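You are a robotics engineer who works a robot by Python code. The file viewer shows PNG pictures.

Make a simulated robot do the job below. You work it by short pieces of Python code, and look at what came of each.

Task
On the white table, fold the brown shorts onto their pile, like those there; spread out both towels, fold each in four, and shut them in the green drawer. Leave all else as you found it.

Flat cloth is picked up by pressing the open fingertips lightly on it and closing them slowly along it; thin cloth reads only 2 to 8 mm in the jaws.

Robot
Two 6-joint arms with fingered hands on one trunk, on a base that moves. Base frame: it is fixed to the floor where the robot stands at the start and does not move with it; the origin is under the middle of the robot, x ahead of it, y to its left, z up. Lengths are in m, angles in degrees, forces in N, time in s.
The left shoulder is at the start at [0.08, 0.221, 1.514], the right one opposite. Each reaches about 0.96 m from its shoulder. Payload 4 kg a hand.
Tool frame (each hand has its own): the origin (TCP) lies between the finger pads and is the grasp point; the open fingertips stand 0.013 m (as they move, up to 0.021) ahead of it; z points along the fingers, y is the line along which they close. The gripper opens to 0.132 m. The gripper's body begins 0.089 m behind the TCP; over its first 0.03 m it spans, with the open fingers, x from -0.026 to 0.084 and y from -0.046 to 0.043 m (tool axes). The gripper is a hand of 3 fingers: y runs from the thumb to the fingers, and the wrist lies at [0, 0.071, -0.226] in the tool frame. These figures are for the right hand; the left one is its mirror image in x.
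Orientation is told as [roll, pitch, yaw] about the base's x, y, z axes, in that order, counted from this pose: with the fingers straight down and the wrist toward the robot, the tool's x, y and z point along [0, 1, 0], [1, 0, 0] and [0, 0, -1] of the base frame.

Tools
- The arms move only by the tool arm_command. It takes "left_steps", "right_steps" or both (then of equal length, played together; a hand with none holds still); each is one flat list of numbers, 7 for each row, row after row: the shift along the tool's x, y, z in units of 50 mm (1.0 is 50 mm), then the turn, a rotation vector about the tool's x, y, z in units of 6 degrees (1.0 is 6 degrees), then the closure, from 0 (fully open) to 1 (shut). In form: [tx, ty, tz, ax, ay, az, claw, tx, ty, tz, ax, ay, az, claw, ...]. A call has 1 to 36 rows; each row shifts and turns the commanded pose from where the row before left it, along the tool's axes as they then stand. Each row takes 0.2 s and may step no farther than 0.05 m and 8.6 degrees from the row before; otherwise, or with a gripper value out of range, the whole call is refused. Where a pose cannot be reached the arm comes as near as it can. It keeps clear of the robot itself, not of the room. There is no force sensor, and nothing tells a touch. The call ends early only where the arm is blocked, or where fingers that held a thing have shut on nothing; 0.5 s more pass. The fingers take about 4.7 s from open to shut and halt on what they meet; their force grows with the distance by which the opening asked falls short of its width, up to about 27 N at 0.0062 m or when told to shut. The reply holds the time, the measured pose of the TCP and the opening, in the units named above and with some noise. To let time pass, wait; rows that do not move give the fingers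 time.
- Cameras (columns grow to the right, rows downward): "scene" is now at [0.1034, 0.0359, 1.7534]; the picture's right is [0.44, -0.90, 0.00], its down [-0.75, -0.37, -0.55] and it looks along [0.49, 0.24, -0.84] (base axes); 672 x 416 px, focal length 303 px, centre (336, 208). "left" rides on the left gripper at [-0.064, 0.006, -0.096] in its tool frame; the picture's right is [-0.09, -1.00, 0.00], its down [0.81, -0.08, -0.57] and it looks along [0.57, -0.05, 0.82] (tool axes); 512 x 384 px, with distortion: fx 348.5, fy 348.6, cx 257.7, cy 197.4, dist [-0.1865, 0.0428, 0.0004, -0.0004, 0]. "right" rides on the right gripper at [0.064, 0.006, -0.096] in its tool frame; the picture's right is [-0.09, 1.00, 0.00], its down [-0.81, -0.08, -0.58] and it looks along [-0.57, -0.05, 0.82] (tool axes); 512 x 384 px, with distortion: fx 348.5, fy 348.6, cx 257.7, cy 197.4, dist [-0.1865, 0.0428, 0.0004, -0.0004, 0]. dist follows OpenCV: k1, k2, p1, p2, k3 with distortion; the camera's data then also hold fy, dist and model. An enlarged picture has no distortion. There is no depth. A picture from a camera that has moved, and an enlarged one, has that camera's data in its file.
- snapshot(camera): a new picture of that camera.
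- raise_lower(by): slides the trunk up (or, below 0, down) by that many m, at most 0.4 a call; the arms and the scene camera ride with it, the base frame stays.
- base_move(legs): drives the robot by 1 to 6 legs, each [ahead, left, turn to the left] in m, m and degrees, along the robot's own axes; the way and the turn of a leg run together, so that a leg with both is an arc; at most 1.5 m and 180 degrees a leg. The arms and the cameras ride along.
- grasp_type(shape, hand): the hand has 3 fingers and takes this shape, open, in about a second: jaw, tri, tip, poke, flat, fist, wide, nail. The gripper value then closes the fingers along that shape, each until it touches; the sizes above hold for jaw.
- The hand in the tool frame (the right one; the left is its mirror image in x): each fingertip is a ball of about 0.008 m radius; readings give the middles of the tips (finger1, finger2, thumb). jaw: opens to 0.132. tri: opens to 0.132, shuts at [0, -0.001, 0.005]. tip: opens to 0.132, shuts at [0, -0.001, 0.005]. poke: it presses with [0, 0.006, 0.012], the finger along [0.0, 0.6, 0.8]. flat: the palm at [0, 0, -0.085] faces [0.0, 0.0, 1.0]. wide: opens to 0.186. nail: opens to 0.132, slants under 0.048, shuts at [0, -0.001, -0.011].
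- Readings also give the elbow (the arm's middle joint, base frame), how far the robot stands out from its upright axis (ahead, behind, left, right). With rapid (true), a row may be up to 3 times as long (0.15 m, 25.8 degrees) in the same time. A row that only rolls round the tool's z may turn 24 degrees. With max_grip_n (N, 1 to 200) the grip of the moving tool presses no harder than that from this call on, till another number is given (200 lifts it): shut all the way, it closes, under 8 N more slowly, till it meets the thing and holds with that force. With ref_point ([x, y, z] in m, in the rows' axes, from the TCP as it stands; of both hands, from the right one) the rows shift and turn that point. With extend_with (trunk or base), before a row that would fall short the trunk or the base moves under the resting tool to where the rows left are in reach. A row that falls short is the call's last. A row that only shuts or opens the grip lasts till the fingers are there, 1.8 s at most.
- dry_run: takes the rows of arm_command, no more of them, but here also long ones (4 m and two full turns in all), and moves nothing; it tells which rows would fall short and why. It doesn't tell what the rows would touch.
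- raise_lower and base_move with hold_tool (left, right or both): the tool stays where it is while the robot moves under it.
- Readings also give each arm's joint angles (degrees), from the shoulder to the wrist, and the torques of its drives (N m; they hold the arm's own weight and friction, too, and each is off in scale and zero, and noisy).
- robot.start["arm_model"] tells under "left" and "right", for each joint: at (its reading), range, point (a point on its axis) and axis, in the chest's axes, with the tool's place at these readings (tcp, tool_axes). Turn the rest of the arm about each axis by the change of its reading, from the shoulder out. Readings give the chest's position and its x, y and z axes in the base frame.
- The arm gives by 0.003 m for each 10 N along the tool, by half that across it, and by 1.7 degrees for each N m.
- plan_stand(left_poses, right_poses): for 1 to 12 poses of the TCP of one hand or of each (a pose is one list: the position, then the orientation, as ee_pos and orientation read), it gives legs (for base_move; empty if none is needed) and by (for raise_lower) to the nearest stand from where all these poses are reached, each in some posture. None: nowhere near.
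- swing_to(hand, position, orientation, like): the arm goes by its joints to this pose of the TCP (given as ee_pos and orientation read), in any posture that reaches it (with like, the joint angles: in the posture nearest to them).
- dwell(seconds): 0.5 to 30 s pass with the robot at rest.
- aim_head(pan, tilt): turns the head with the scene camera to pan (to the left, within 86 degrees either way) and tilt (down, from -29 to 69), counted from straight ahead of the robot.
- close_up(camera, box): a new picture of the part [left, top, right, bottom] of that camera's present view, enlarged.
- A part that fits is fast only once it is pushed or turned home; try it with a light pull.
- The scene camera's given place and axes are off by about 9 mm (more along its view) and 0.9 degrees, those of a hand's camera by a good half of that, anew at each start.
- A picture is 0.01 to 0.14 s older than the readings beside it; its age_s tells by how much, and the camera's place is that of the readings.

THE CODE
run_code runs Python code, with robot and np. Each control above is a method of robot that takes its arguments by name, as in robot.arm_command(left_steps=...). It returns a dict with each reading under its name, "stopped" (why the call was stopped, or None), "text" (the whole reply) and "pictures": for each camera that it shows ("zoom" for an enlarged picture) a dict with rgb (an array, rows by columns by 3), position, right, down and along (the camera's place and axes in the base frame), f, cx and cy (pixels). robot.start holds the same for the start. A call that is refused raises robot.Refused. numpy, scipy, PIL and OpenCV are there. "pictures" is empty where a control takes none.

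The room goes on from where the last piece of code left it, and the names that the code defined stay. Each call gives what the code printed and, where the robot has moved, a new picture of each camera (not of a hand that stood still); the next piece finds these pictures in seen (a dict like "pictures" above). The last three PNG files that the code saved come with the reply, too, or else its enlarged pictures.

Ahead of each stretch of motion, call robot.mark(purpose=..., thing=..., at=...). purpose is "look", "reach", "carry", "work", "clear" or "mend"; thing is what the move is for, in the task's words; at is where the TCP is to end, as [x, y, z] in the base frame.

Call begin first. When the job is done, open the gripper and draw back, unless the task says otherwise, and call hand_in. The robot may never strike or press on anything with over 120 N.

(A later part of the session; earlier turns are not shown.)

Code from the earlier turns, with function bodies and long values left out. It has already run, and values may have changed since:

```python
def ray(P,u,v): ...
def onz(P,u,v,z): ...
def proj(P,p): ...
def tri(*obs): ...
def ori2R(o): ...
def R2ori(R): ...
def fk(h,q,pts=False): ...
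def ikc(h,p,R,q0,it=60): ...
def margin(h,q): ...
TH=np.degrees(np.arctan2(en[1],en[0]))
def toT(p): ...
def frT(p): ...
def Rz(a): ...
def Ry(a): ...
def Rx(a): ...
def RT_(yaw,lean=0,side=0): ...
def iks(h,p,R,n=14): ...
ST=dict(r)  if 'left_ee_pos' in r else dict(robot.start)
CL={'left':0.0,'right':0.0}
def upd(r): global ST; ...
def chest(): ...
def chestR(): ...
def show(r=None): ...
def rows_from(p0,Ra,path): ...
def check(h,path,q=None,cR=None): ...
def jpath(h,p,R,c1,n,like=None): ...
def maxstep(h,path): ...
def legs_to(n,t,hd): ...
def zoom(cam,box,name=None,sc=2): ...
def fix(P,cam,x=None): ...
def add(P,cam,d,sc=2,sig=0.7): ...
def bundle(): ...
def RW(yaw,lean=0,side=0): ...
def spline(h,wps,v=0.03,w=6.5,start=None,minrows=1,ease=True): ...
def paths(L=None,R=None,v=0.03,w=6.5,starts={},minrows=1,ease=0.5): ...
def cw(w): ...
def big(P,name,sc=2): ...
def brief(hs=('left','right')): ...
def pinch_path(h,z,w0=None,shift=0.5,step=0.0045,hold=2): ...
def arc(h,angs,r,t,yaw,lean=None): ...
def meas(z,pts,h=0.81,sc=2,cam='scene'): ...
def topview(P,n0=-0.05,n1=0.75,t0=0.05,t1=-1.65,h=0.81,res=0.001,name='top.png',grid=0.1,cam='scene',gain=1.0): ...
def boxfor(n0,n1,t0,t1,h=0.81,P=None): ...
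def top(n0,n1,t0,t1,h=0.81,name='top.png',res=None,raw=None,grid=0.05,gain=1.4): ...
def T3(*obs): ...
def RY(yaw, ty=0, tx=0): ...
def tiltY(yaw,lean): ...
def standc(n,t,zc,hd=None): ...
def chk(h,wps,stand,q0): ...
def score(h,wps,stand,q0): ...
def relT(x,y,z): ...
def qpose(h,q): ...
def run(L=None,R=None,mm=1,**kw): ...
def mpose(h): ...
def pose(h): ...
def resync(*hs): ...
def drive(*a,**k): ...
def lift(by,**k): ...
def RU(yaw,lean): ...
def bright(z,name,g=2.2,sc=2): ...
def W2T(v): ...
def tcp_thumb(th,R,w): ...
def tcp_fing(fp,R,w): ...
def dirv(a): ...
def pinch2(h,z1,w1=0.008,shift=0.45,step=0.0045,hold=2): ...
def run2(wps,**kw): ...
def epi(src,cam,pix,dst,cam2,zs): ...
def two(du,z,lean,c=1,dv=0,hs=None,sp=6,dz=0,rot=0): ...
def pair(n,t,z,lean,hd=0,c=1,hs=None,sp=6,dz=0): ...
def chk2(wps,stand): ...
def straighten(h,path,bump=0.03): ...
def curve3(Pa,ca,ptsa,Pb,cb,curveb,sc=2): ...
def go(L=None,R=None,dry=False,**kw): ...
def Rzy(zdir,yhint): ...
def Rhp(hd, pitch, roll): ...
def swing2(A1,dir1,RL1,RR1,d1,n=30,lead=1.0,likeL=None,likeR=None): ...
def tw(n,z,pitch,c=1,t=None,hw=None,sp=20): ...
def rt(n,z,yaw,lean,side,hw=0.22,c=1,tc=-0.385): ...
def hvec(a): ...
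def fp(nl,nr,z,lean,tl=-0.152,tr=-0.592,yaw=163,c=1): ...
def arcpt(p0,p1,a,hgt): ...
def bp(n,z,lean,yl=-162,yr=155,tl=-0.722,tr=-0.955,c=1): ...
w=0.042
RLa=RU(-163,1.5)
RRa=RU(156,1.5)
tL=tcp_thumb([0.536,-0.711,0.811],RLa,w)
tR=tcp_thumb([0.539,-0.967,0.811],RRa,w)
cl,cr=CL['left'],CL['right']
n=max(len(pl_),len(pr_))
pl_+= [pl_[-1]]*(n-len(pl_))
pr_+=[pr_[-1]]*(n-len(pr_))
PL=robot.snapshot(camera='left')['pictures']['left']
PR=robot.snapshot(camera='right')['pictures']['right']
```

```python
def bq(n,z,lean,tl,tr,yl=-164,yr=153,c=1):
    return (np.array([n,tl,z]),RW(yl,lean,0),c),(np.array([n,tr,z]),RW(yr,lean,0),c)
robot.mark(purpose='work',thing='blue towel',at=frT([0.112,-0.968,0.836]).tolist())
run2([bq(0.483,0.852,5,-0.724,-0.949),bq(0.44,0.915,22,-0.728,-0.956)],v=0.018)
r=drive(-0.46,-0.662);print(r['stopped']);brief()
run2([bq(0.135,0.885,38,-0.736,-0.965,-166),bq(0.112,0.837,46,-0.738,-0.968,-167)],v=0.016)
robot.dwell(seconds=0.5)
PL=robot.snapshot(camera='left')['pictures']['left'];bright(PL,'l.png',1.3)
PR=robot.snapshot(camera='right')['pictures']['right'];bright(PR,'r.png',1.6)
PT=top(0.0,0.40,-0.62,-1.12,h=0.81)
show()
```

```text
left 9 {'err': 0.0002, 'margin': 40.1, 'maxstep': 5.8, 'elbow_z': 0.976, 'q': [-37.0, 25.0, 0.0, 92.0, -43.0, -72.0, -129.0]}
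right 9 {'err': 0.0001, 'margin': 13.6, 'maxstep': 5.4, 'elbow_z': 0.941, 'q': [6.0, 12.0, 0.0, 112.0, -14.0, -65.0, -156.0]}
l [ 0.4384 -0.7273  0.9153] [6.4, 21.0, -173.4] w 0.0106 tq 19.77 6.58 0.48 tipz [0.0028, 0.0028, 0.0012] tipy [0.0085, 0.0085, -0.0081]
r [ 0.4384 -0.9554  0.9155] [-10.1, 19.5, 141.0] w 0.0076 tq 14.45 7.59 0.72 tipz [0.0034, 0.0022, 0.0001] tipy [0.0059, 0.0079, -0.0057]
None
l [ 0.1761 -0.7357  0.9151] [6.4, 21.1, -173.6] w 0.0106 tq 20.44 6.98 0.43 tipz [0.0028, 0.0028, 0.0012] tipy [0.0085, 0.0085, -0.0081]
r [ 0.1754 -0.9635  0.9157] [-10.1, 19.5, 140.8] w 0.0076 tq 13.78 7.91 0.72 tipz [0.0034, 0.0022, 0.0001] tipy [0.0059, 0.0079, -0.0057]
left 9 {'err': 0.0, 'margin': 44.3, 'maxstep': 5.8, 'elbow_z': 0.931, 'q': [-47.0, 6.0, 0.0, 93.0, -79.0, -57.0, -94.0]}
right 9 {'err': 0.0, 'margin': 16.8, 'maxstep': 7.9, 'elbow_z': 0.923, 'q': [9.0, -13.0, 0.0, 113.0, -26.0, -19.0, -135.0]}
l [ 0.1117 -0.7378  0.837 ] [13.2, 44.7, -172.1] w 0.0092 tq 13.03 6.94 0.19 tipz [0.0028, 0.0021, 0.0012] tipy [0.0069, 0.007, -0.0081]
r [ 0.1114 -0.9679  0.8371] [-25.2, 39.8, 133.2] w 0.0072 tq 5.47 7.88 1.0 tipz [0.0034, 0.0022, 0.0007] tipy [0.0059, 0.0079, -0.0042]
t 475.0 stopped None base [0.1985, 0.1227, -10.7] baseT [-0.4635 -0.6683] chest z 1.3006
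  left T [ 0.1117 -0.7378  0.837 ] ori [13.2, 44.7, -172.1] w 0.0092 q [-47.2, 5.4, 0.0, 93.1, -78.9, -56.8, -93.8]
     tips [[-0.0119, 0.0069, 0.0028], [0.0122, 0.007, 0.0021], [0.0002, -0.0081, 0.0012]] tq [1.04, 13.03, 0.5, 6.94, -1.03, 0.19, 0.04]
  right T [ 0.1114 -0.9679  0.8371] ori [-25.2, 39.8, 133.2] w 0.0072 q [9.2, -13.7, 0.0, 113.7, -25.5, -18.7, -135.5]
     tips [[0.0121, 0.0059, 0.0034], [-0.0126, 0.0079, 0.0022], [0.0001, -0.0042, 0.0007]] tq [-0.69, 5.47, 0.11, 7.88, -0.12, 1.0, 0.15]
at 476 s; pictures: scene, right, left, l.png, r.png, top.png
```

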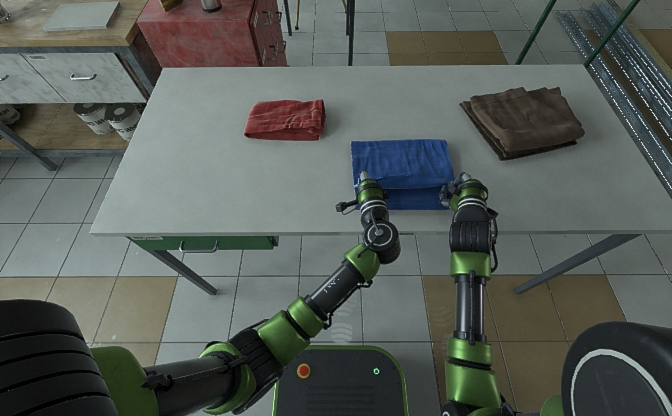

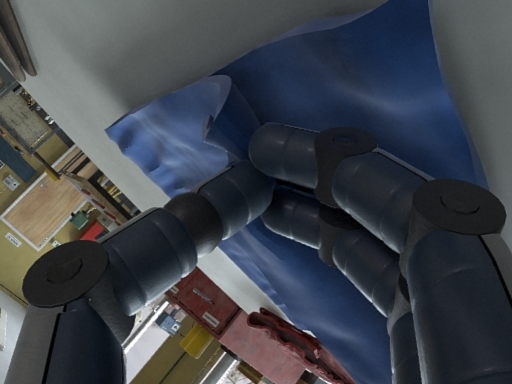

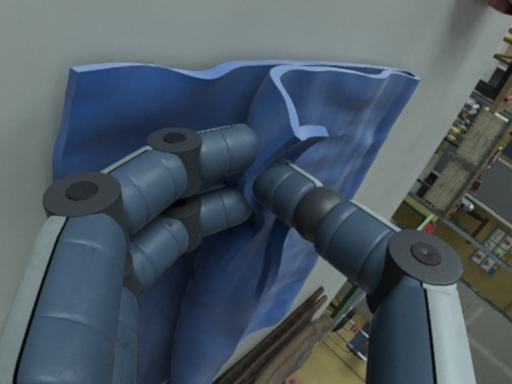

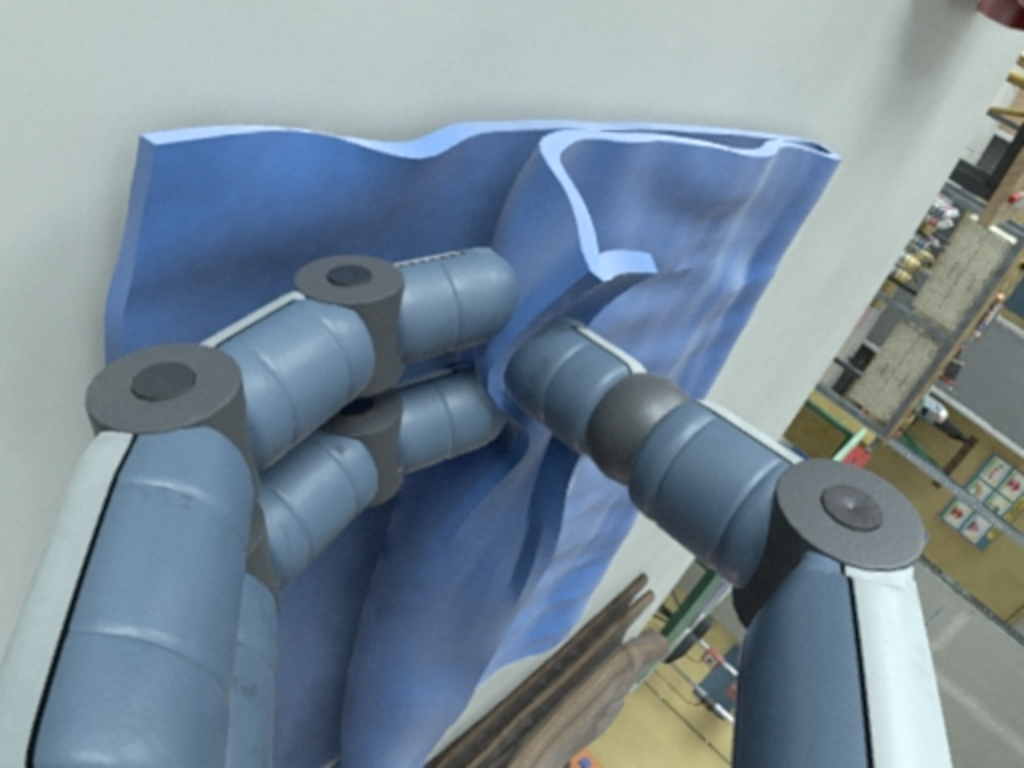

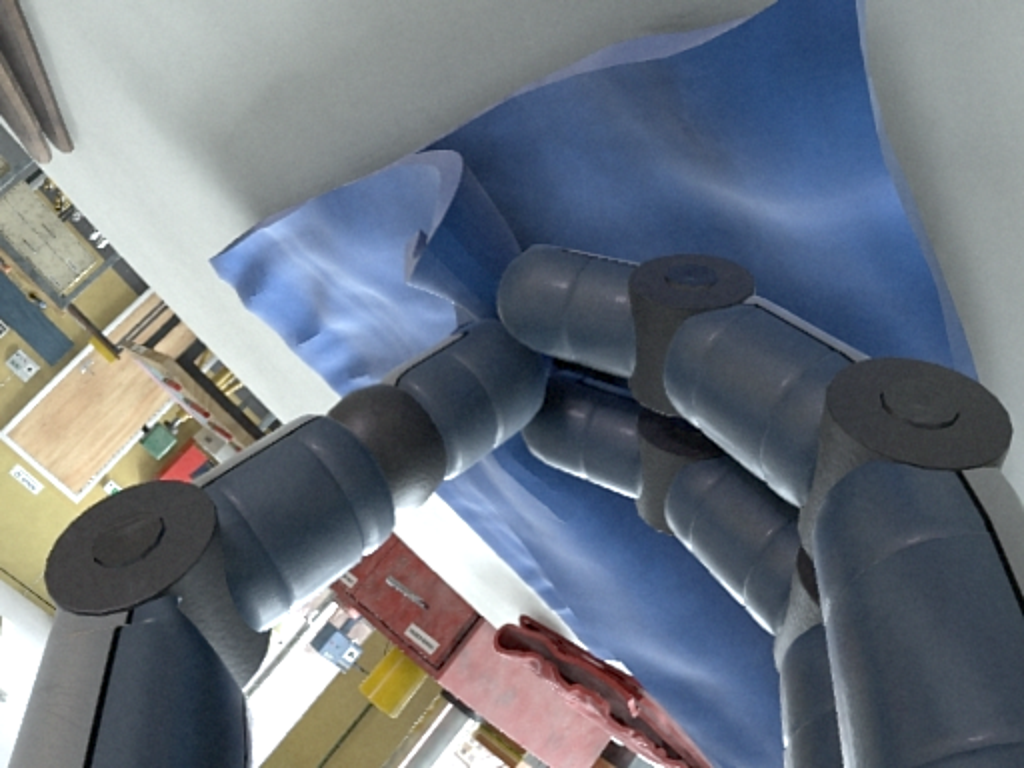

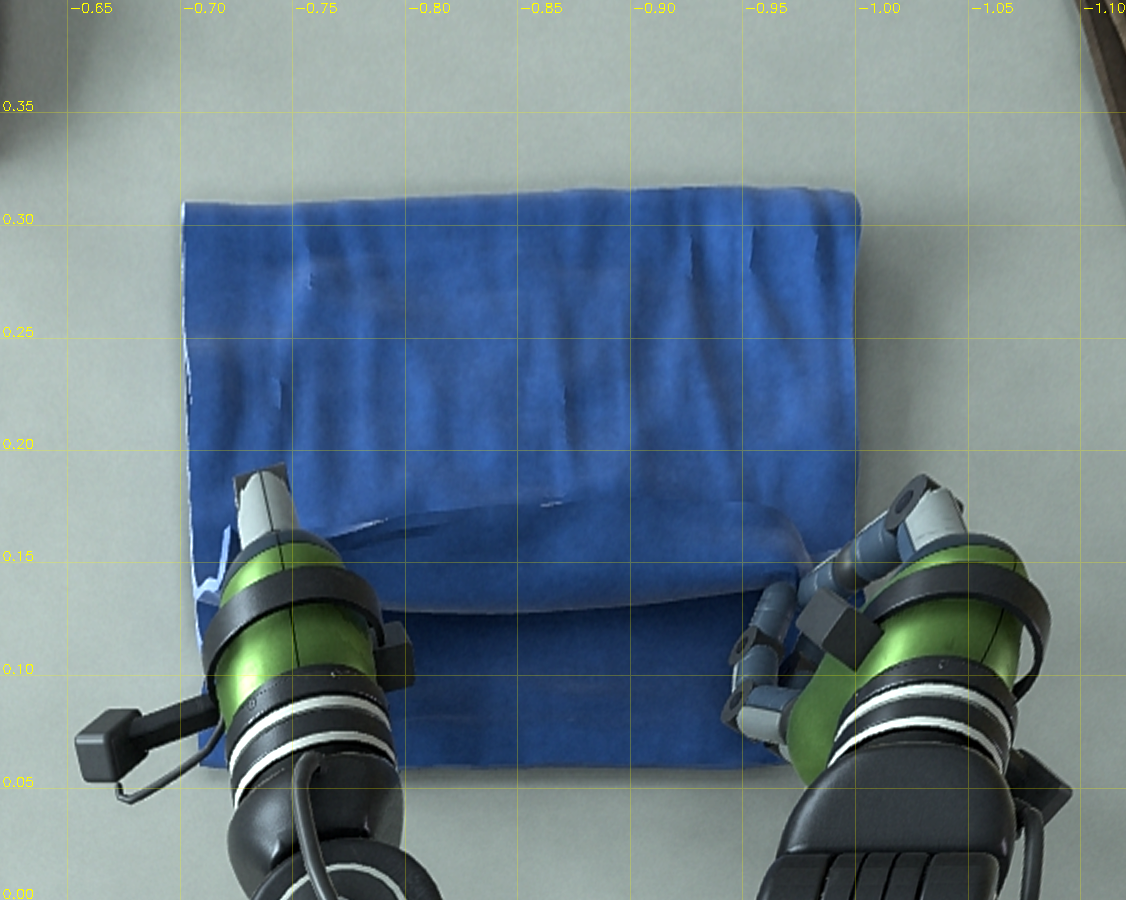

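```python
RLe=RW(-167,47,0);RRe=RW(155,47,0)
eL=np.array([0.100,-0.738,0.835]);eR=np.array([0.095,-0.969,0.835])
robot.mark(purpose='clear',thing='blue towel',at=frT([0.01,-0.975,0.862]).tolist())
run2([((eL,RLe,1),(eR,RRe,1))],v=0.008)
run2([((eL+[-0.002,0,0.002],RLe,cw(0.022)),(eR+[-0.002,0,0.002],RRe,cw(0.022))),
      ((eL+[-0.012,0.001,0.006],RLe,cw(0.034)),(eR+[-0.012,0.0,0.006],RRe,cw(0.034))),
      ((eL+[-0.055,0.002,0.005],RLe,cw(0.036)),(eR+[-0.055,0.002,0.005],RRe,cw(0.036))),
      ((eL+[-0.09,0.004,0.022],RLe,cw(0.044)),(eR+[-0.085,0.0,0.022],RRe,cw(0.044)))],v=0.008)
robot.dwell(seconds=0.8)
PL=robot.snapshot(camera='left')['pictures']['left'];bright(PL,'l.png',1.3)
PR=robot.snapshot(camera='right')['pictures']['right'];bright(PR,'r.png',1.6)
PT=top(0.0,0.40,-0.62,-1.12,h=0.81)
```

```text
left 3 {'err': 0.0001, 'margin': 53.4, 'maxstep': 0.8, 'elbow_z': 0.93, 'q': [-48.0, 4.0, 0.0, 94.0, -80.0, -58.0, -92.0]}
right 3 {'err': 0.0001, 'margin': 31.9, 'maxstep': 2.1, 'elbow_z': 0.928, 'q': [10.0, -16.0, 0.0, 115.0, -22.0, -15.0, -140.0]}
l [ 0.0995 -0.7381  0.8354] [13.6, 45.6, -171.8] w 0.0092 tq 12.04 7.4 0.05 tipz [0.0028, 0.0021, 0.0012] tipy [0.0069, 0.007, -0.0081]
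r [ 0.0951 -0.9687  0.8356] [-24.4, 41.4, 135.1] w 0.0072 tq 4.64 8.18 1.01 tipz [0.0034, 0.0022, 0.0007] tipy [0.0059, 0.0079, -0.0042]
left 20 {'err': 0.0002, 'margin': 40.4, 'maxstep': 1.0, 'elbow_z': 0.924, 'q': [-59.0, -4.0, 0.0, 107.0, -81.0, -69.0, -95.0]}
right 20 {'err': 0.0002, 'margin': 15.1, 'maxstep': 1.9, 'elbow_z': 0.93, 'q': [15.0, -29.0, 0.0, 127.0, -5.0, -13.0, -157.0]}
Traceback (most recent call last):
  File "code171", line 5, in <module>
    run2([((eL+[-0.002,0,0.002],RLe,cw(0.022)),(eR+[-0.002,0,0.002],RRe,cw(0.022))),
    ~~~~^^^^^^^^^^^^^^^^^^^^^^^^^^^^^^^^^^^^^^^^^^^^^^^^^^^^^^^^^^^^^^^^^^^^^^^^^^^^
  File "code54", line 6, in run2
    def run2(wps,**kw): return run([a for a,b in wps],[b for a,b in wps],**kw)
                               ~~~^^^^^^^^^^^^^^^^^^^^^^^^^^^^^^^^^^^^^^^^^^^^
  File "code33", line 13, in run
    rr=go(pl,pr,**gk);brief([h for h,p in(('left',pl),('right',pr)) if p is not None]);return rr
  File "code84", line 18, in go
    if 'every row is in reach' not in t: raise RuntimeError('dry run: '+t[:400])
                                         ^^^^^^^^^^^^^^^^^^^^^^^^^^^^^^^^^^^^^^^
RuntimeError: dry run: right hand would fall short: row 18, 19, 20 (row 18: the arm would meet the robot's body; short by 0.005 m and 0.0 degrees; the last pose is in reach with the trunk moved by 0.15 m; with extend_with the robot looks for a place from which the rows are in reach)
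left fingertips at the last pose, as now bent (base frame): [[0.649, -0.017, 0.848], [0.649, -0.041, 0.852], [0.658, -0.027, 0.862]]
right
at 477 s; pictures: scene, right, left
```

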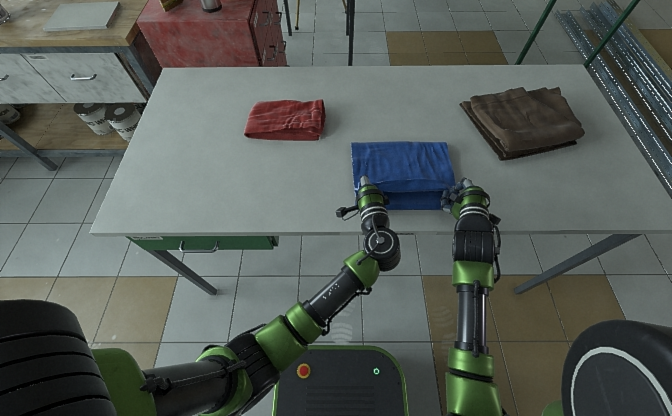

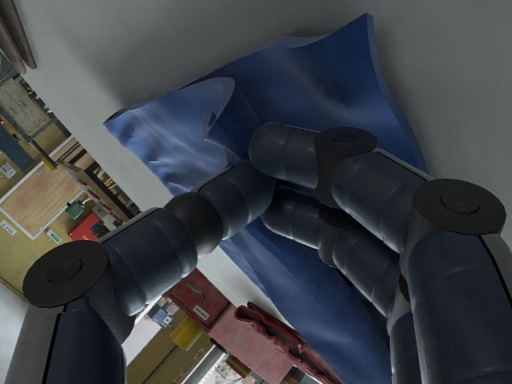

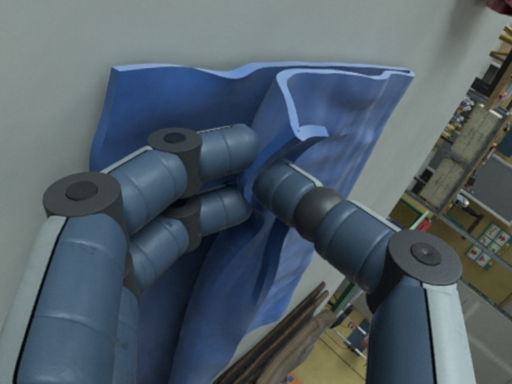

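```python
run2([((eL+[-0.002,0,0.002],RLe,cw(0.022)),(eR+[-0.002,0,0.002],RRe,cw(0.022))),
      ((eL+[-0.012,0.001,0.006],RLe,cw(0.034)),(eR+[-0.012,0.0,0.006],RRe,cw(0.034))),
      ((eL+[-0.055,0.002,0.005],RW(-167,44,0),cw(0.036)),(eR+[-0.052,0.002,0.005],RW(153,42,0),cw(0.036))),
      ((eL+[-0.085,0.004,0.02],RW(-165,38,0),cw(0.044)),(eR+[-0.078,0.004,0.02],RW(148,32,0),cw(0.044)))],v=0.008)
robot.dwell(seconds=0.8)
PL=robot.snapshot(camera='left')['pictures']['left'];bright(PL,'l.png',1.3)
PR=robot.snapshot(camera='right')['pictures']['right'];bright(PR,'r.png',1.6)
PT=top(0.0,0.40,-0.62,-1.12,h=0.81)
```

```text
left 20 {'err': 0.0002, 'margin': 38.4, 'maxstep': 1.5, 'elbow_z': 0.925, 'q': [-56.0, -1.0, 0.0, 109.0, -69.0, -71.0, -104.0]}
right 20 {'err': 0.0002, 'margin': 16.4, 'maxstep': 3.7, 'elbow_z': 0.93, 'q': [9.0, -21.0, 0.0, 131.0, -17.0, -42.0, -145.0]}
l [ 0.0144 -0.7336  0.8549] [11.6, 36.6, -171.7] w 0.0418 tq 10.3 7.29 0.22 tipz [0.0066, 0.0063, 0.0041] tipy [0.03, 0.0301, -0.0313]
r [ 0.0163 -0.9644  0.8556] [-18.5, 26.9, 133.4] w 0.0428 tq 3.26 8.44 0.77 tipz [0.0055, 0.0061, 0.0041] tipy [0.0298, 0.0304, -0.0313]
at 482 s; pictures: scene, right, left, l.png, r.png, top.png
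```

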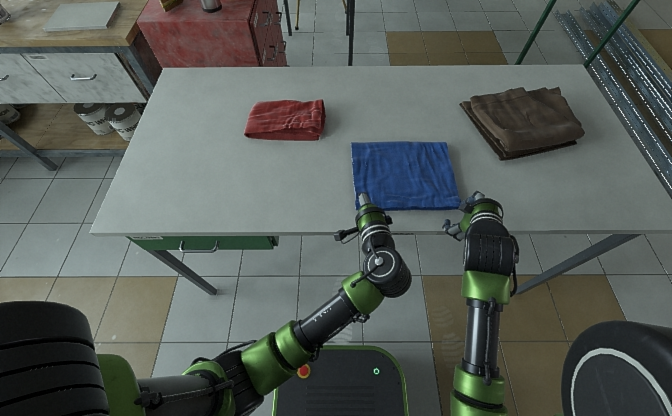

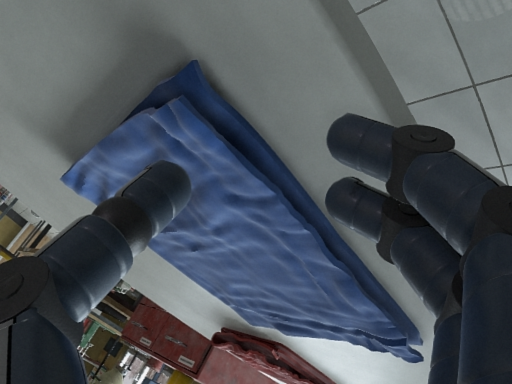

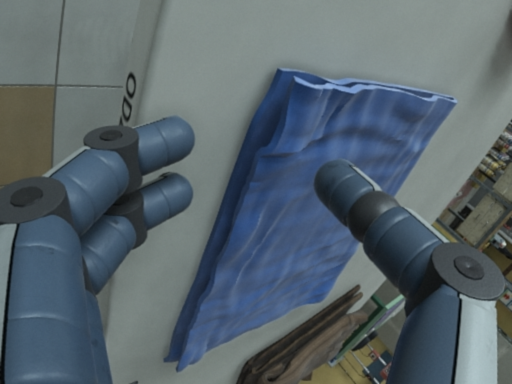

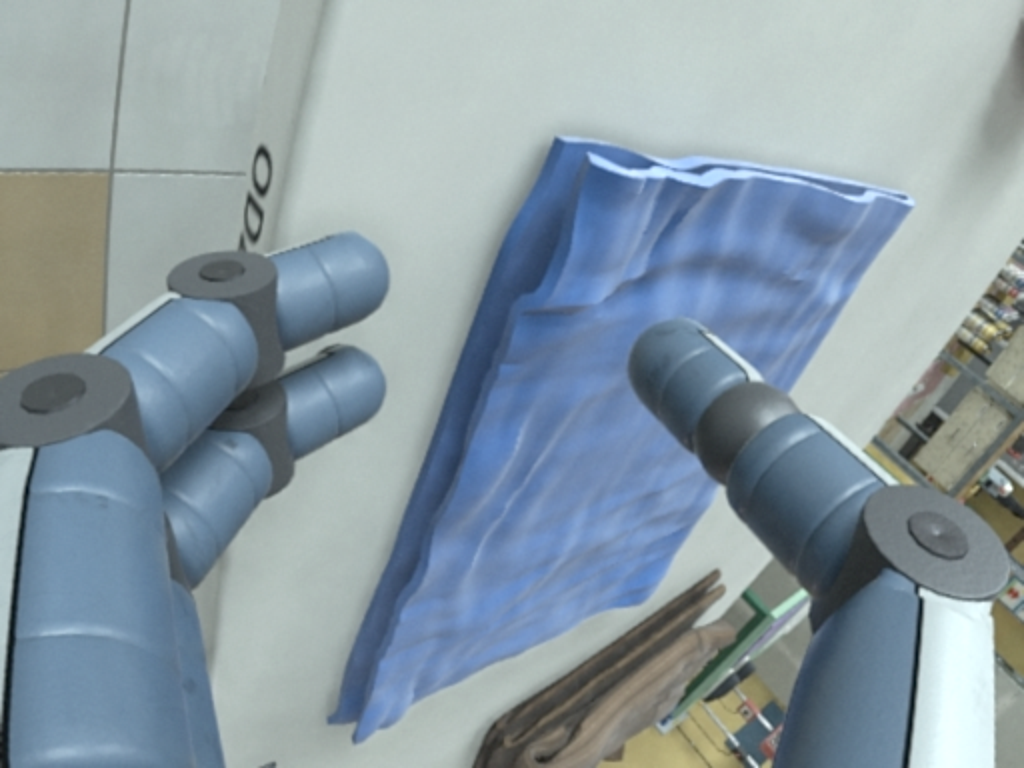

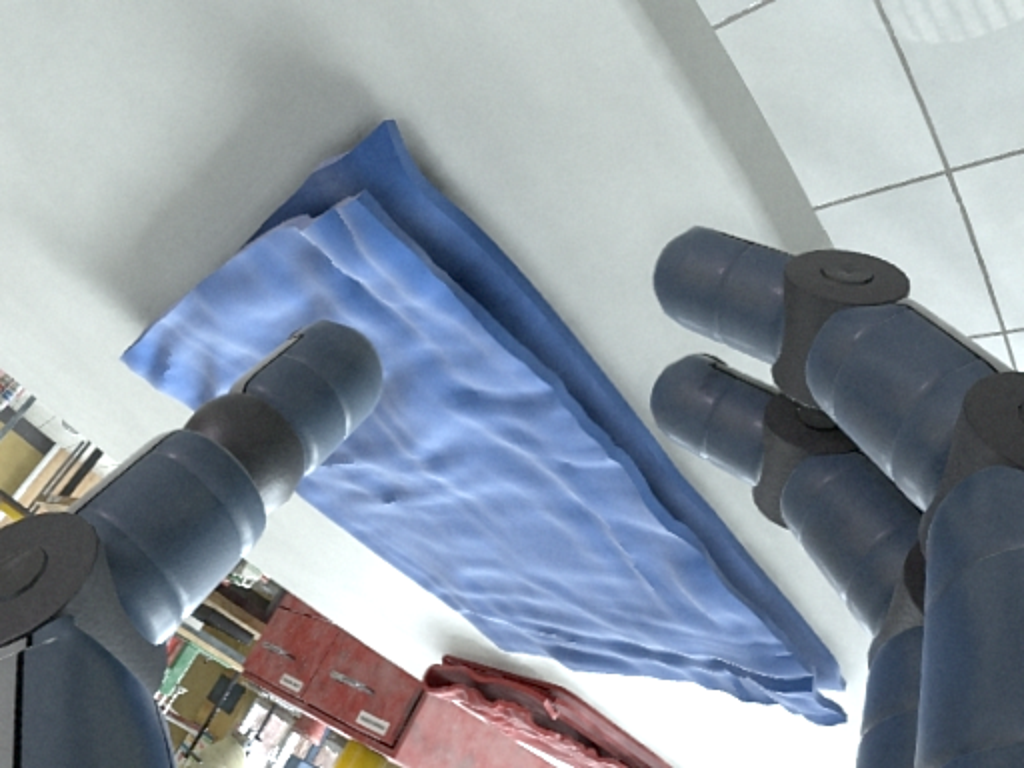

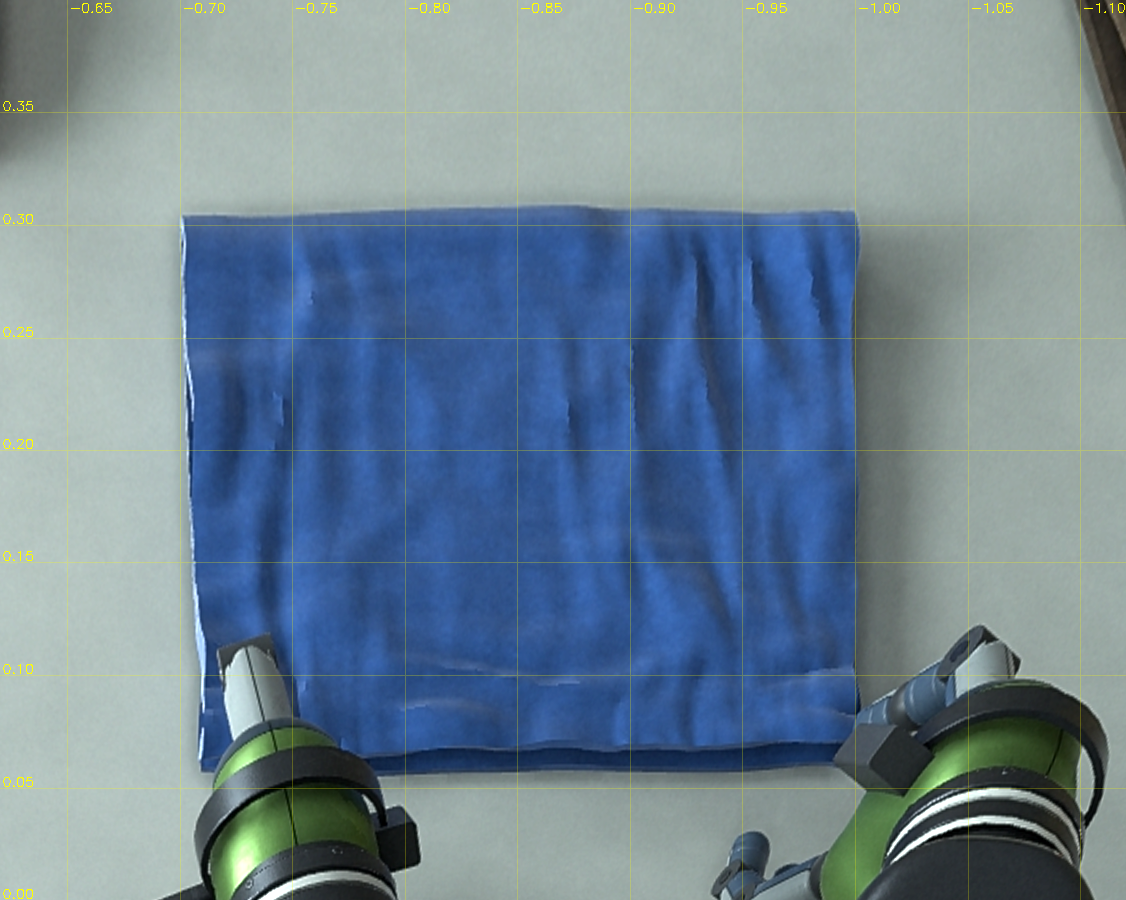

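```python
print([l for l in robot.snapshot(camera='scene')['text'].split('\n')][:0])
print({k:v for k,v in ST.items() if 'out' in k or 'stand' in k})
for tb,zc in ((-0.668,1.30),(-0.668,1.36),(-0.55,1.30)):
    st=standc(-0.4635,tb,zc)
    print(tb,zc,'pinch',chk('right',[((0.15,-0.985,0.86),RW(100,8,0)),((0.165,-0.981,0.815),RU(91,4)),((0.165,-0.93,0.89),RW(92,8,-8))],standc(-0.4635,-0.668,zc),ST['right_joint angles']))
    for fl,side in ((15,-35),(15,-45),(22,-50)):
        print('   end',fl,side,chk('right',[((0.165,-0.85,0.915),RW(92,10,-15)),((0.165,-0.77,0.885),RW(95,fl,side+10)),((0.165,-0.74,0.842),RW(95,fl,side)),((0.165,-0.67,0.85),RW(98,fl+3,side+5))],st,[0,20,0,90,-40,-100,-90]))
Z=zoom('scene',[100,205,310,300]);bright(Z,'s.png',1.6)
```

```text
[]
{"left joints allow a turn about the tool's z of": [50.0, -70.0], "right joints allow a turn about the tool's z of": [100.0, -10.0], 'stands out': [0.52, 0.29, 0.32, 0.38]}
-0.668 1.3 pinch ok19 ok15 ok10 [  -7.   25.   92.  -51. -105. -103.]
   end 15 -35 ok4 ok6 ok6 ok6 [ -40.   39.   52.  -72. -109.  -73.]
   end 15 -45 ok4 ok6 ok4 ok4 [ -41.   45.   36.  -78. -111.  -69.]
   end 22 -50 ok4 ok10 ok7 ok6 [ -43.   41.   38.  -85. -109.  -67.]
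-0.668 1.36 pinch ok26 ok22 ok15 [  -7.   23.   86.  -50. -100.  -96.]
   end 15 -35 ok9 ok10 ok9 ok10 [ -40.   42.   35.  -69. -105.  -60.]
   end 15 -45 ok9 ok8 XX7 XX7 [ -41.   47.   22.  -74. -108.  -57.]
   end 22 -50 ok9 ok11 XX5 XX5 [ -43.   52.    7.  -79. -106.  -46.]
-0.55 1.3 pinch ok19 ok15 ok10 [  -7.   25.   92.  -51. -105. -103.]
   end 15 -35 ok13 ok15 ok15 ok12 [ -30.   25.   74.  -75. -103.  -85.]
   end 15 -45 ok13 ok16 ok14 ok12 [ -32.   28.   66.  -83. -103.  -83.]
   end 22 -50 ok13 ok21 ok17 ok15 [ -34.   24.   67.  -89. -100.  -80.]
at 482 s; pictures: s.png
```

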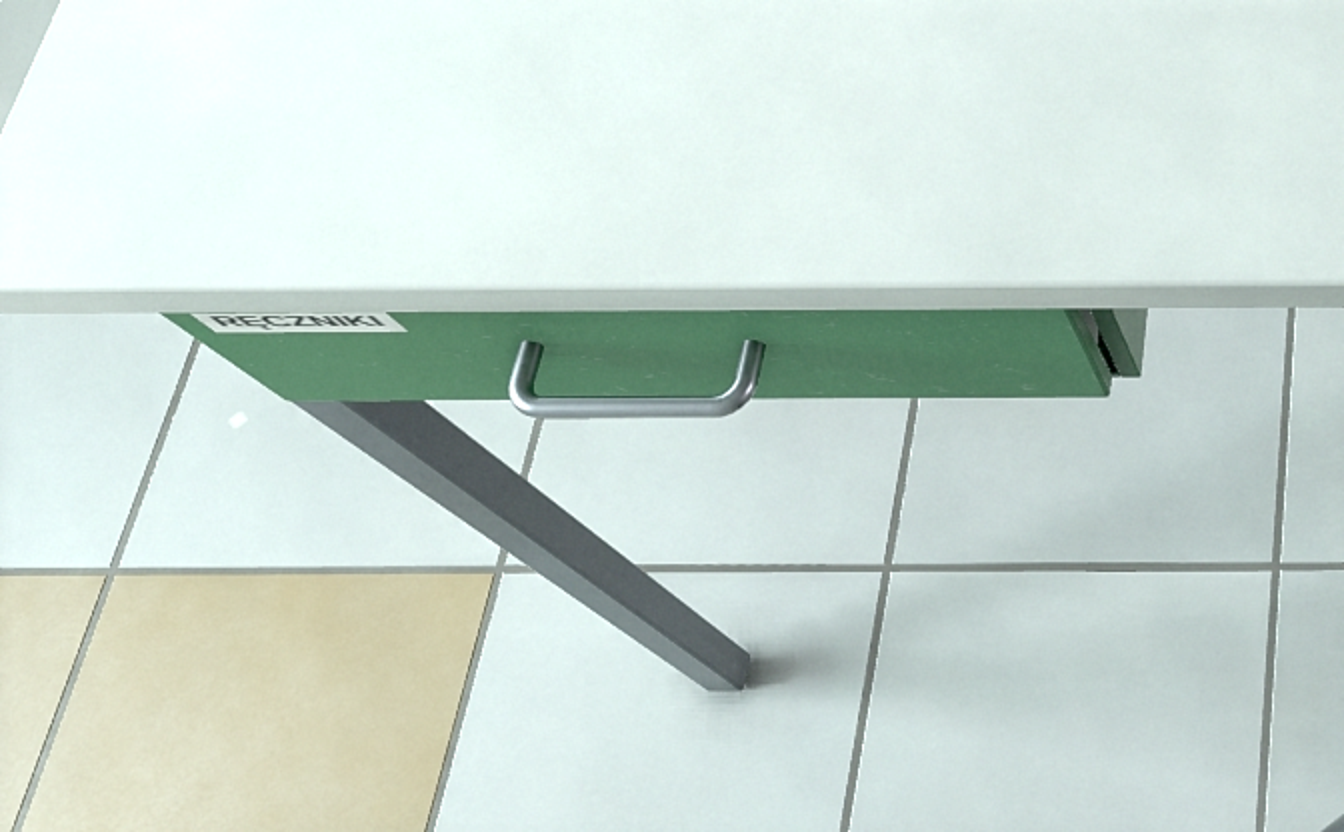

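```python
def mg(h,wps,stand,q0):
    c,A=stand;q=np.array(q0,float);m=99
    for p,R in wps:
        q,e=ikc(h,A.T@(frT(p)-c),A.T@R,q,120)
        m=min(m,margin(h,q) if e<1e-3 else -1)
    return m,q
def standh(n,t,zc,hd): return frT([n+0.005*np.cos(np.radians(hd)),t+0.005*np.sin(np.radians(hd)),zc]),Rz(TH+hd)
res=[]
for hd in (25,35,45):
  for nb in (-0.30,-0.36,-0.42):
    for tb in (-0.64,-0.70,-0.76):
      if np.hypot(nb+0.33,tb+0.464)<0.22: continue
      for zc in (1.26,1.34):
        st=standh(nb,tb,zc,hd)
        m1,q1=mg('left',[((-0.03-d,-0.265,0.735),Rhp(0,35,180)) for d in (0,0.1,0.2,0.31)],st,[0,0,0,100,-30,-20,-120])
        m2,_=mg('left',[((0.395,-0.385,0.82),RW(-90,12,0))],st,[-30,40,0,50,-30,-70,-100])
        m2r,_=mg('right',[((0.395,-0.385,0.82),RW(-90,3,0))],st,[0,40,0,50,30,-70,100])
        m3,_=mg('left',[((-0.12,-0.17,0.70),RU(-90,10)),((-0.12,-0.40,0.92),RW(-90,0,25))],st,[-10,0,0,90,-20,-70,-120])
        m4,_=mg('right',[((0.285,-0.775,0.82),RU(175,4))],st,[0,20,0,90,-10,-70,-140])
        m5,_=mg('right',[((-0.22,-0.36,0.70),RU(90,10)),((-0.22,-0.13,0.92),RW(90,0,40))],st,[-30,30,0,60,-30,-90,-40])
        res.append((hd,nb,tb,zc,round(m1),round(m2),round(m2r),round(m3),round(m4),round(m5),np.round(q1[:2]).tolist()))
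for r in sorted(res,key=lambda r:-min(r[4],max(r[5],r[6]),r[7],r[8],r[9]))[:16]: print(r)
```

```text
(25, -0.3, -0.7, 1.26, -1, 33, 42, -1, 8, -1, [103.0, 19.0])
(25, -0.3, -0.7, 1.34, -1, -1, 10, -1, 11, 5, [107.0, -4.0])
(25, -0.3, -0.76, 1.26, -1, 34, -1, -1, 15, -1, [98.0, 23.0])
(25, -0.3, -0.76, 1.34, -1, -1, -1, 7, 19, -1, [107.0, 3.0])
(25, -0.36, -0.7, 1.26, -1, -1, -1, -1, 7, -1, [97.0, 1.0])
(25, -0.36, -0.7, 1.34, -1, -1, -1, -1, 10, 4, [107.0, -10.0])
(25, -0.36, -0.76, 1.26, -1, -1, -1, 3, 14, -1, [93.0, 7.0])
(25, -0.36, -0.76, 1.34, -1, -1, -1, 8, 17, -1, [101.0, -3.0])
(25, -0.42, -0.7, 1.26, -1, -1, -1, -1, 6, -1, [98.0, -20.0])
(25, -0.42, -0.7, 1.34, -1, -1, -1, -1, 9, 4, [98.0, -16.0])
(25, -0.42, -0.76, 1.26, -1, -1, -1, 4, 13, -1, [85.0, 1.0])
(25, -0.42, -0.76, 1.34, -1, -1, -1, 8, 16, -1, [91.0, -8.0])
(35, -0.3, -0.7, 1.26, -1, -1, 39, -1, 5, -1, [89.0, 6.0])
(35, -0.3, -0.7, 1.34, -1, -1, 46, -1, 7, 2, [103.0, -7.0])
(35, -0.3, -0.76, 1.26, -1, -1, 43, 2, 13, -1, [84.0, 11.0])
(35, -0.3, -0.76, 1.34, -1, -1, 16, 9, 16, 12, [94.0, -0.0])
at 482 s; pictures: none, as the robot has not moved
```

```python
st=standc(-0.4635,-0.668,1.30)
for hd,pt,rl in ((0,35,180),(10,35,180),(10,25,180),(0,35,0),(10,30,0),(10,45,180)):
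    q0=[20,-10,0,110,-30,-20,-130] if rl else [20,-10,0,110,-30,-60,20]
    print(hd,pt,rl,chk('left',[((-0.09,-0.265,0.78),Rhp(hd,pt,rl)),((-0.02,-0.265,0.728),Rhp(hd,pt,rl))],st,q0))
ZD=Z
for h in (0.72,0.735,0.75): meas(ZD,[(545,407),(720,406),(532,345),(754,344)],h=h)
meas(ZD,[(640,288)],h=0.8025)
```

```text
0 35 180 XX0 XX0 [  68.   -4.   87.   98.  -69. -172.]
10 35 180 ok34 ok43 [  46.  -23.   95.  -61.   42. -124.]
10 25 180 ok36 ok35 [  48.  -21.   86.  -47.   54. -137.]
0 35 0 ok24 ok32 [ 40. -15. 109.  10. -83. -41.]
10 30 0 ok23 ok37 [ 37. -19. 110.   9. -73. -29.]
10 45 180 XX0 XX0 [  60.  -15.  104.   83.  -50. -172.]
(545, 407) [-0.0266 -0.2213  0.72  ]
(720, 406) [-0.026 -0.3    0.72 ]
(532, 345) [ 0.0036 -0.2076  0.72  ]
(754, 344) [ 0.0043 -0.3092  0.72  ]
(545, 407) [-0.0327 -0.2295  0.735 ]
(720, 406) [-0.0321 -0.3067  0.735 ]
(532, 345) [-0.003 -0.216  0.735]
(754, 344) [-0.0024 -0.3157  0.735 ]
(545, 407) [-0.0388 -0.2376  0.75  ]
(720, 406) [-0.0382 -0.3134  0.75  ]
(532, 345) [-0.0097 -0.2244  0.75  ]
(754, 344) [-0.009  -0.3222  0.75  ]
(640, 288) [-0.007  -0.2923  0.8025]
at 482 s; pictures: none, as the robot has not moved
```

```python
for p,R,like in (((-0.02,-0.268,0.728),Rhp(10,28,180),[46,-23,0,90,-55,45,-128]),((-0.09,-0.268,0.77),Rhp(10,28,180),[46,-23,0,90,-55,45,-128]),((-0.02,-0.268,0.728),Rhp(8,32,0),[38,-18,0,110,10,-78,-30]),((-0.02,-0.30,0.86),Rhp(10,45,180),[30,-20,0,120,-30,-10,-150])):
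    P_=jpath('left',frT(p),R,cw(0.04),30,like=like)
    t=robot.dry_run(left_steps=rows_from(*pose('left'),P_))['text']
    print(p,check('left',P_)['q'],t[:260].replace('\n',' '))
```

```text
(-0.02, -0.268, 0.728) [46.0, -22.0, 0.0, 89.0, -49.0, 49.0, -135.0] every row is in reach left fingertips at the last pose, as now bent (base frame): [[0.698, 0.448, 0.698], [0.698, 0.424, 0.698], [0.725, 0.436, 0.753]]
(-0.09, -0.268, 0.77) [65.0, -30.0, 0.0, 102.0, -65.0, 62.0, -119.0] left hand would fall short: row 22, 23, 24, 25, 26, 27, 28, 29, 30 (row 22: the arm would meet the robot's body; short by 0.01 m and 1.0 degrees; another posture of the arm reaches the last pose; with extend_with the robot looks for a place from which the rows
(-0.02, -0.268, 0.728) [37.0, -18.0, 0.0, 110.0, 9.0, -76.0, -30.0] every row is in reach left fingertips at the last pose, as now bent (base frame): [[0.727, 0.423, 0.75], [0.728, 0.447, 0.75], [0.694, 0.437, 0.699]]
Traceback (most recent call last):
  File "code176", line 2, in <module>
    P_=jpath('left',frT(p),R,cw(0.04),30,like=like)
  File "code8", line 34, in jpath
    q1,e=ikc(h,A.T@(p-c),A.T@R,q0 if like is None else like,200);assert e<2e-3,(e,q1)
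                                                                        ^^^^^^
AssertionError: (np.float64(0.3450198744522237), array([  43.2259,  -24.8744,    0.    ,  131.9116,   58.6951,  -39.5159, -172.    ]))
at 482 s; pictures: scene
```

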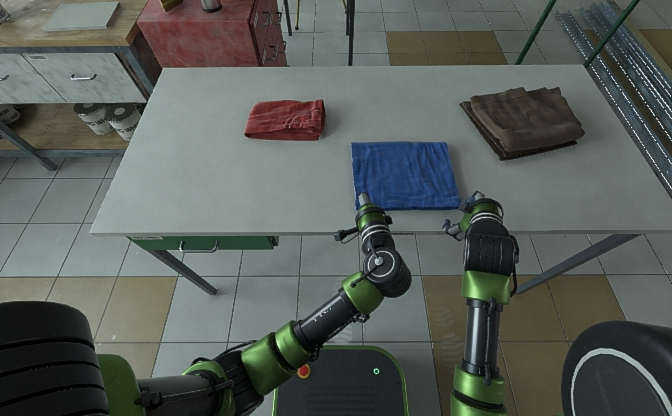

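```python
w=0.048;RRs=RU(90,4)
tR=tcp_thumb([0.170,-1.014,0.809],RRs,w);tR[2]=0.8145;print(tR)
pl_=jpath('left',frT([0.07,-0.29,0.885]),RW(-150,30,0),cw(0.044),18,like=[25,-5,0,115,-40,-40,-130])
pl_=straighten('left',pl_,0.01)
print(check('left',pl_))
_,pr_=paths(None,[((0.09,-0.975,0.872),RW(122,17,0),cw(0.046)),(tR+[-0.004,-0.001,0.03],RW(94,4,4),cw(w)),(tR,RRs,cw(w))],v=0.018,w=6,minrows=20)
print(check('right',pr_),len(pr_))
pl_+=[pl_[-1]]*(len(pr_)-len(pl_))
robot.mark(purpose='reach',thing='blue towel',at=frT(tR).tolist())
go(pl_,pr_);brief()
PR=robot.snapshot(camera='right')['pictures']['right'];bright(PR,'r.png',1.8)
```

```text
[ 0.17   -0.9819  0.8145]
{'err': np.float64(0.0), 'margin': np.float64(4.7), 'maxstep': np.float64(6.3), 'elbow_z': np.float64(0.924), 'q': [23.0, -7.0, 0.0, 124.0, 3.0, -50.0, -167.0]}
{'err': np.float64(0.0002), 'margin': np.float64(14.9), 'maxstep': np.float64(4.9), 'elbow_z': np.float64(0.924), 'q': [4.0, 29.0, 0.0, 76.0, -37.0, -100.0, -102.0]} 20
l [ 0.0684 -0.2897  0.885 ] [15.9, 25.8, -156.9] w 0.042 tq 7.23 7.03 0.75 tipz [0.0066, 0.0063, 0.0041] tipy [0.03, 0.0301, -0.0313]
r [ 0.1699 -0.9809  0.8175] [0.0, -4.1, 79.5] w 0.0472 tq 17.59 6.66 0.35 tipz [0.0054, 0.0048, 0.0037] tipy [0.0324, 0.032, -0.0323]
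at 488 s; pictures: scene, right, left, r.png
```

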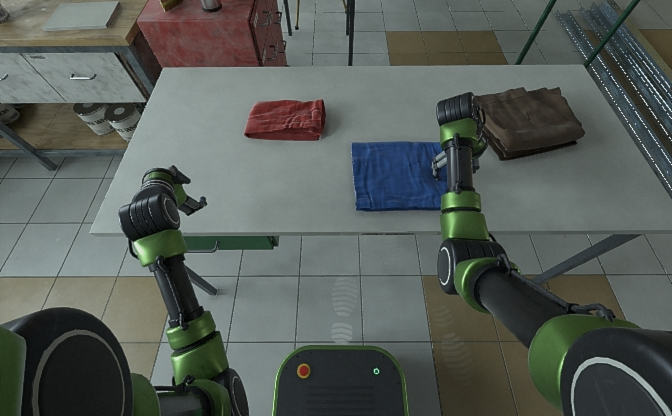

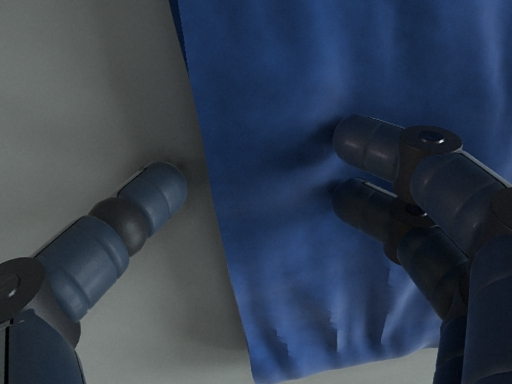

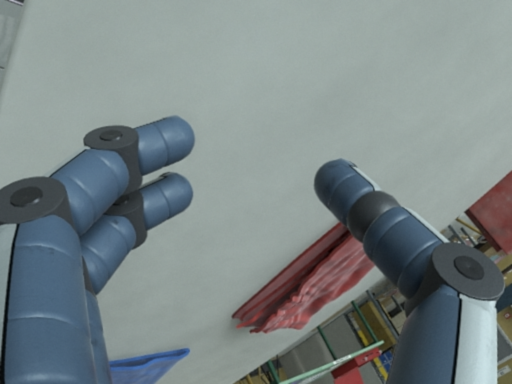

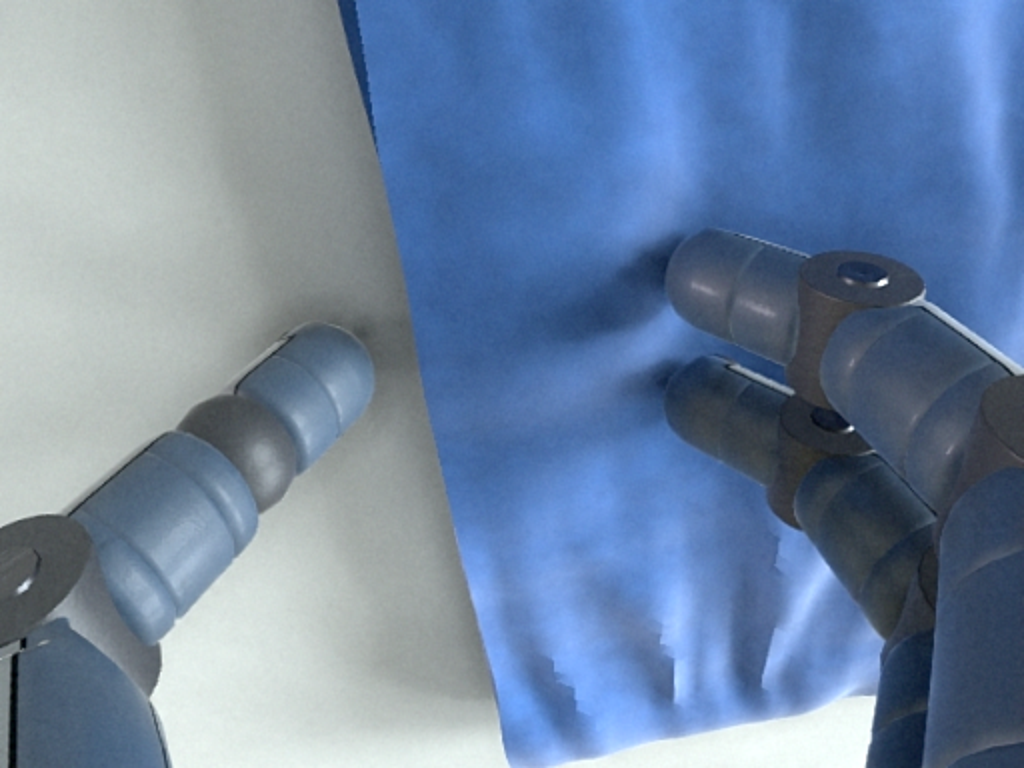

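```python
pp=pinch2('right',0.8128,shift=0.47,step=0.003)
R6=RU(90,6.5)
pp=[(np.r_[pose('right')[0][:2],0.8142],R6,CL['right'])]+[(np.r_[q[:2],min(q[2],0.8138)],R6,c) for q,Rq,c in pp]
robot.mark(purpose='reach',thing='blue towel',at=pp[-1][0].tolist())
go(R=pp); brief()
PR=robot.snapshot(camera='right')['pictures']['right'];bright(PR,'r.png',1.8)
PT=top(0.0,0.40,-0.62,-1.12,h=0.81)
```

```text
l [ 0.0687 -0.2896  0.8846] [15.9, 25.8, -156.9] w 0.042 tq 7.83 7.28 0.81 tipz [0.0066, 0.0063, 0.0041] tipy [0.03, 0.0301, -0.0313]
r [ 0.1701 -0.963   0.817 ] [-0.1, -6.3, 79.5] w 0.0144 tq 14.64 4.88 -0.14 tipz [0.0022, 0.0027, 0.0] tipy [0.0089, 0.0089, -0.0082]
at 492 s; pictures: scene, right, r.png, top.png
```

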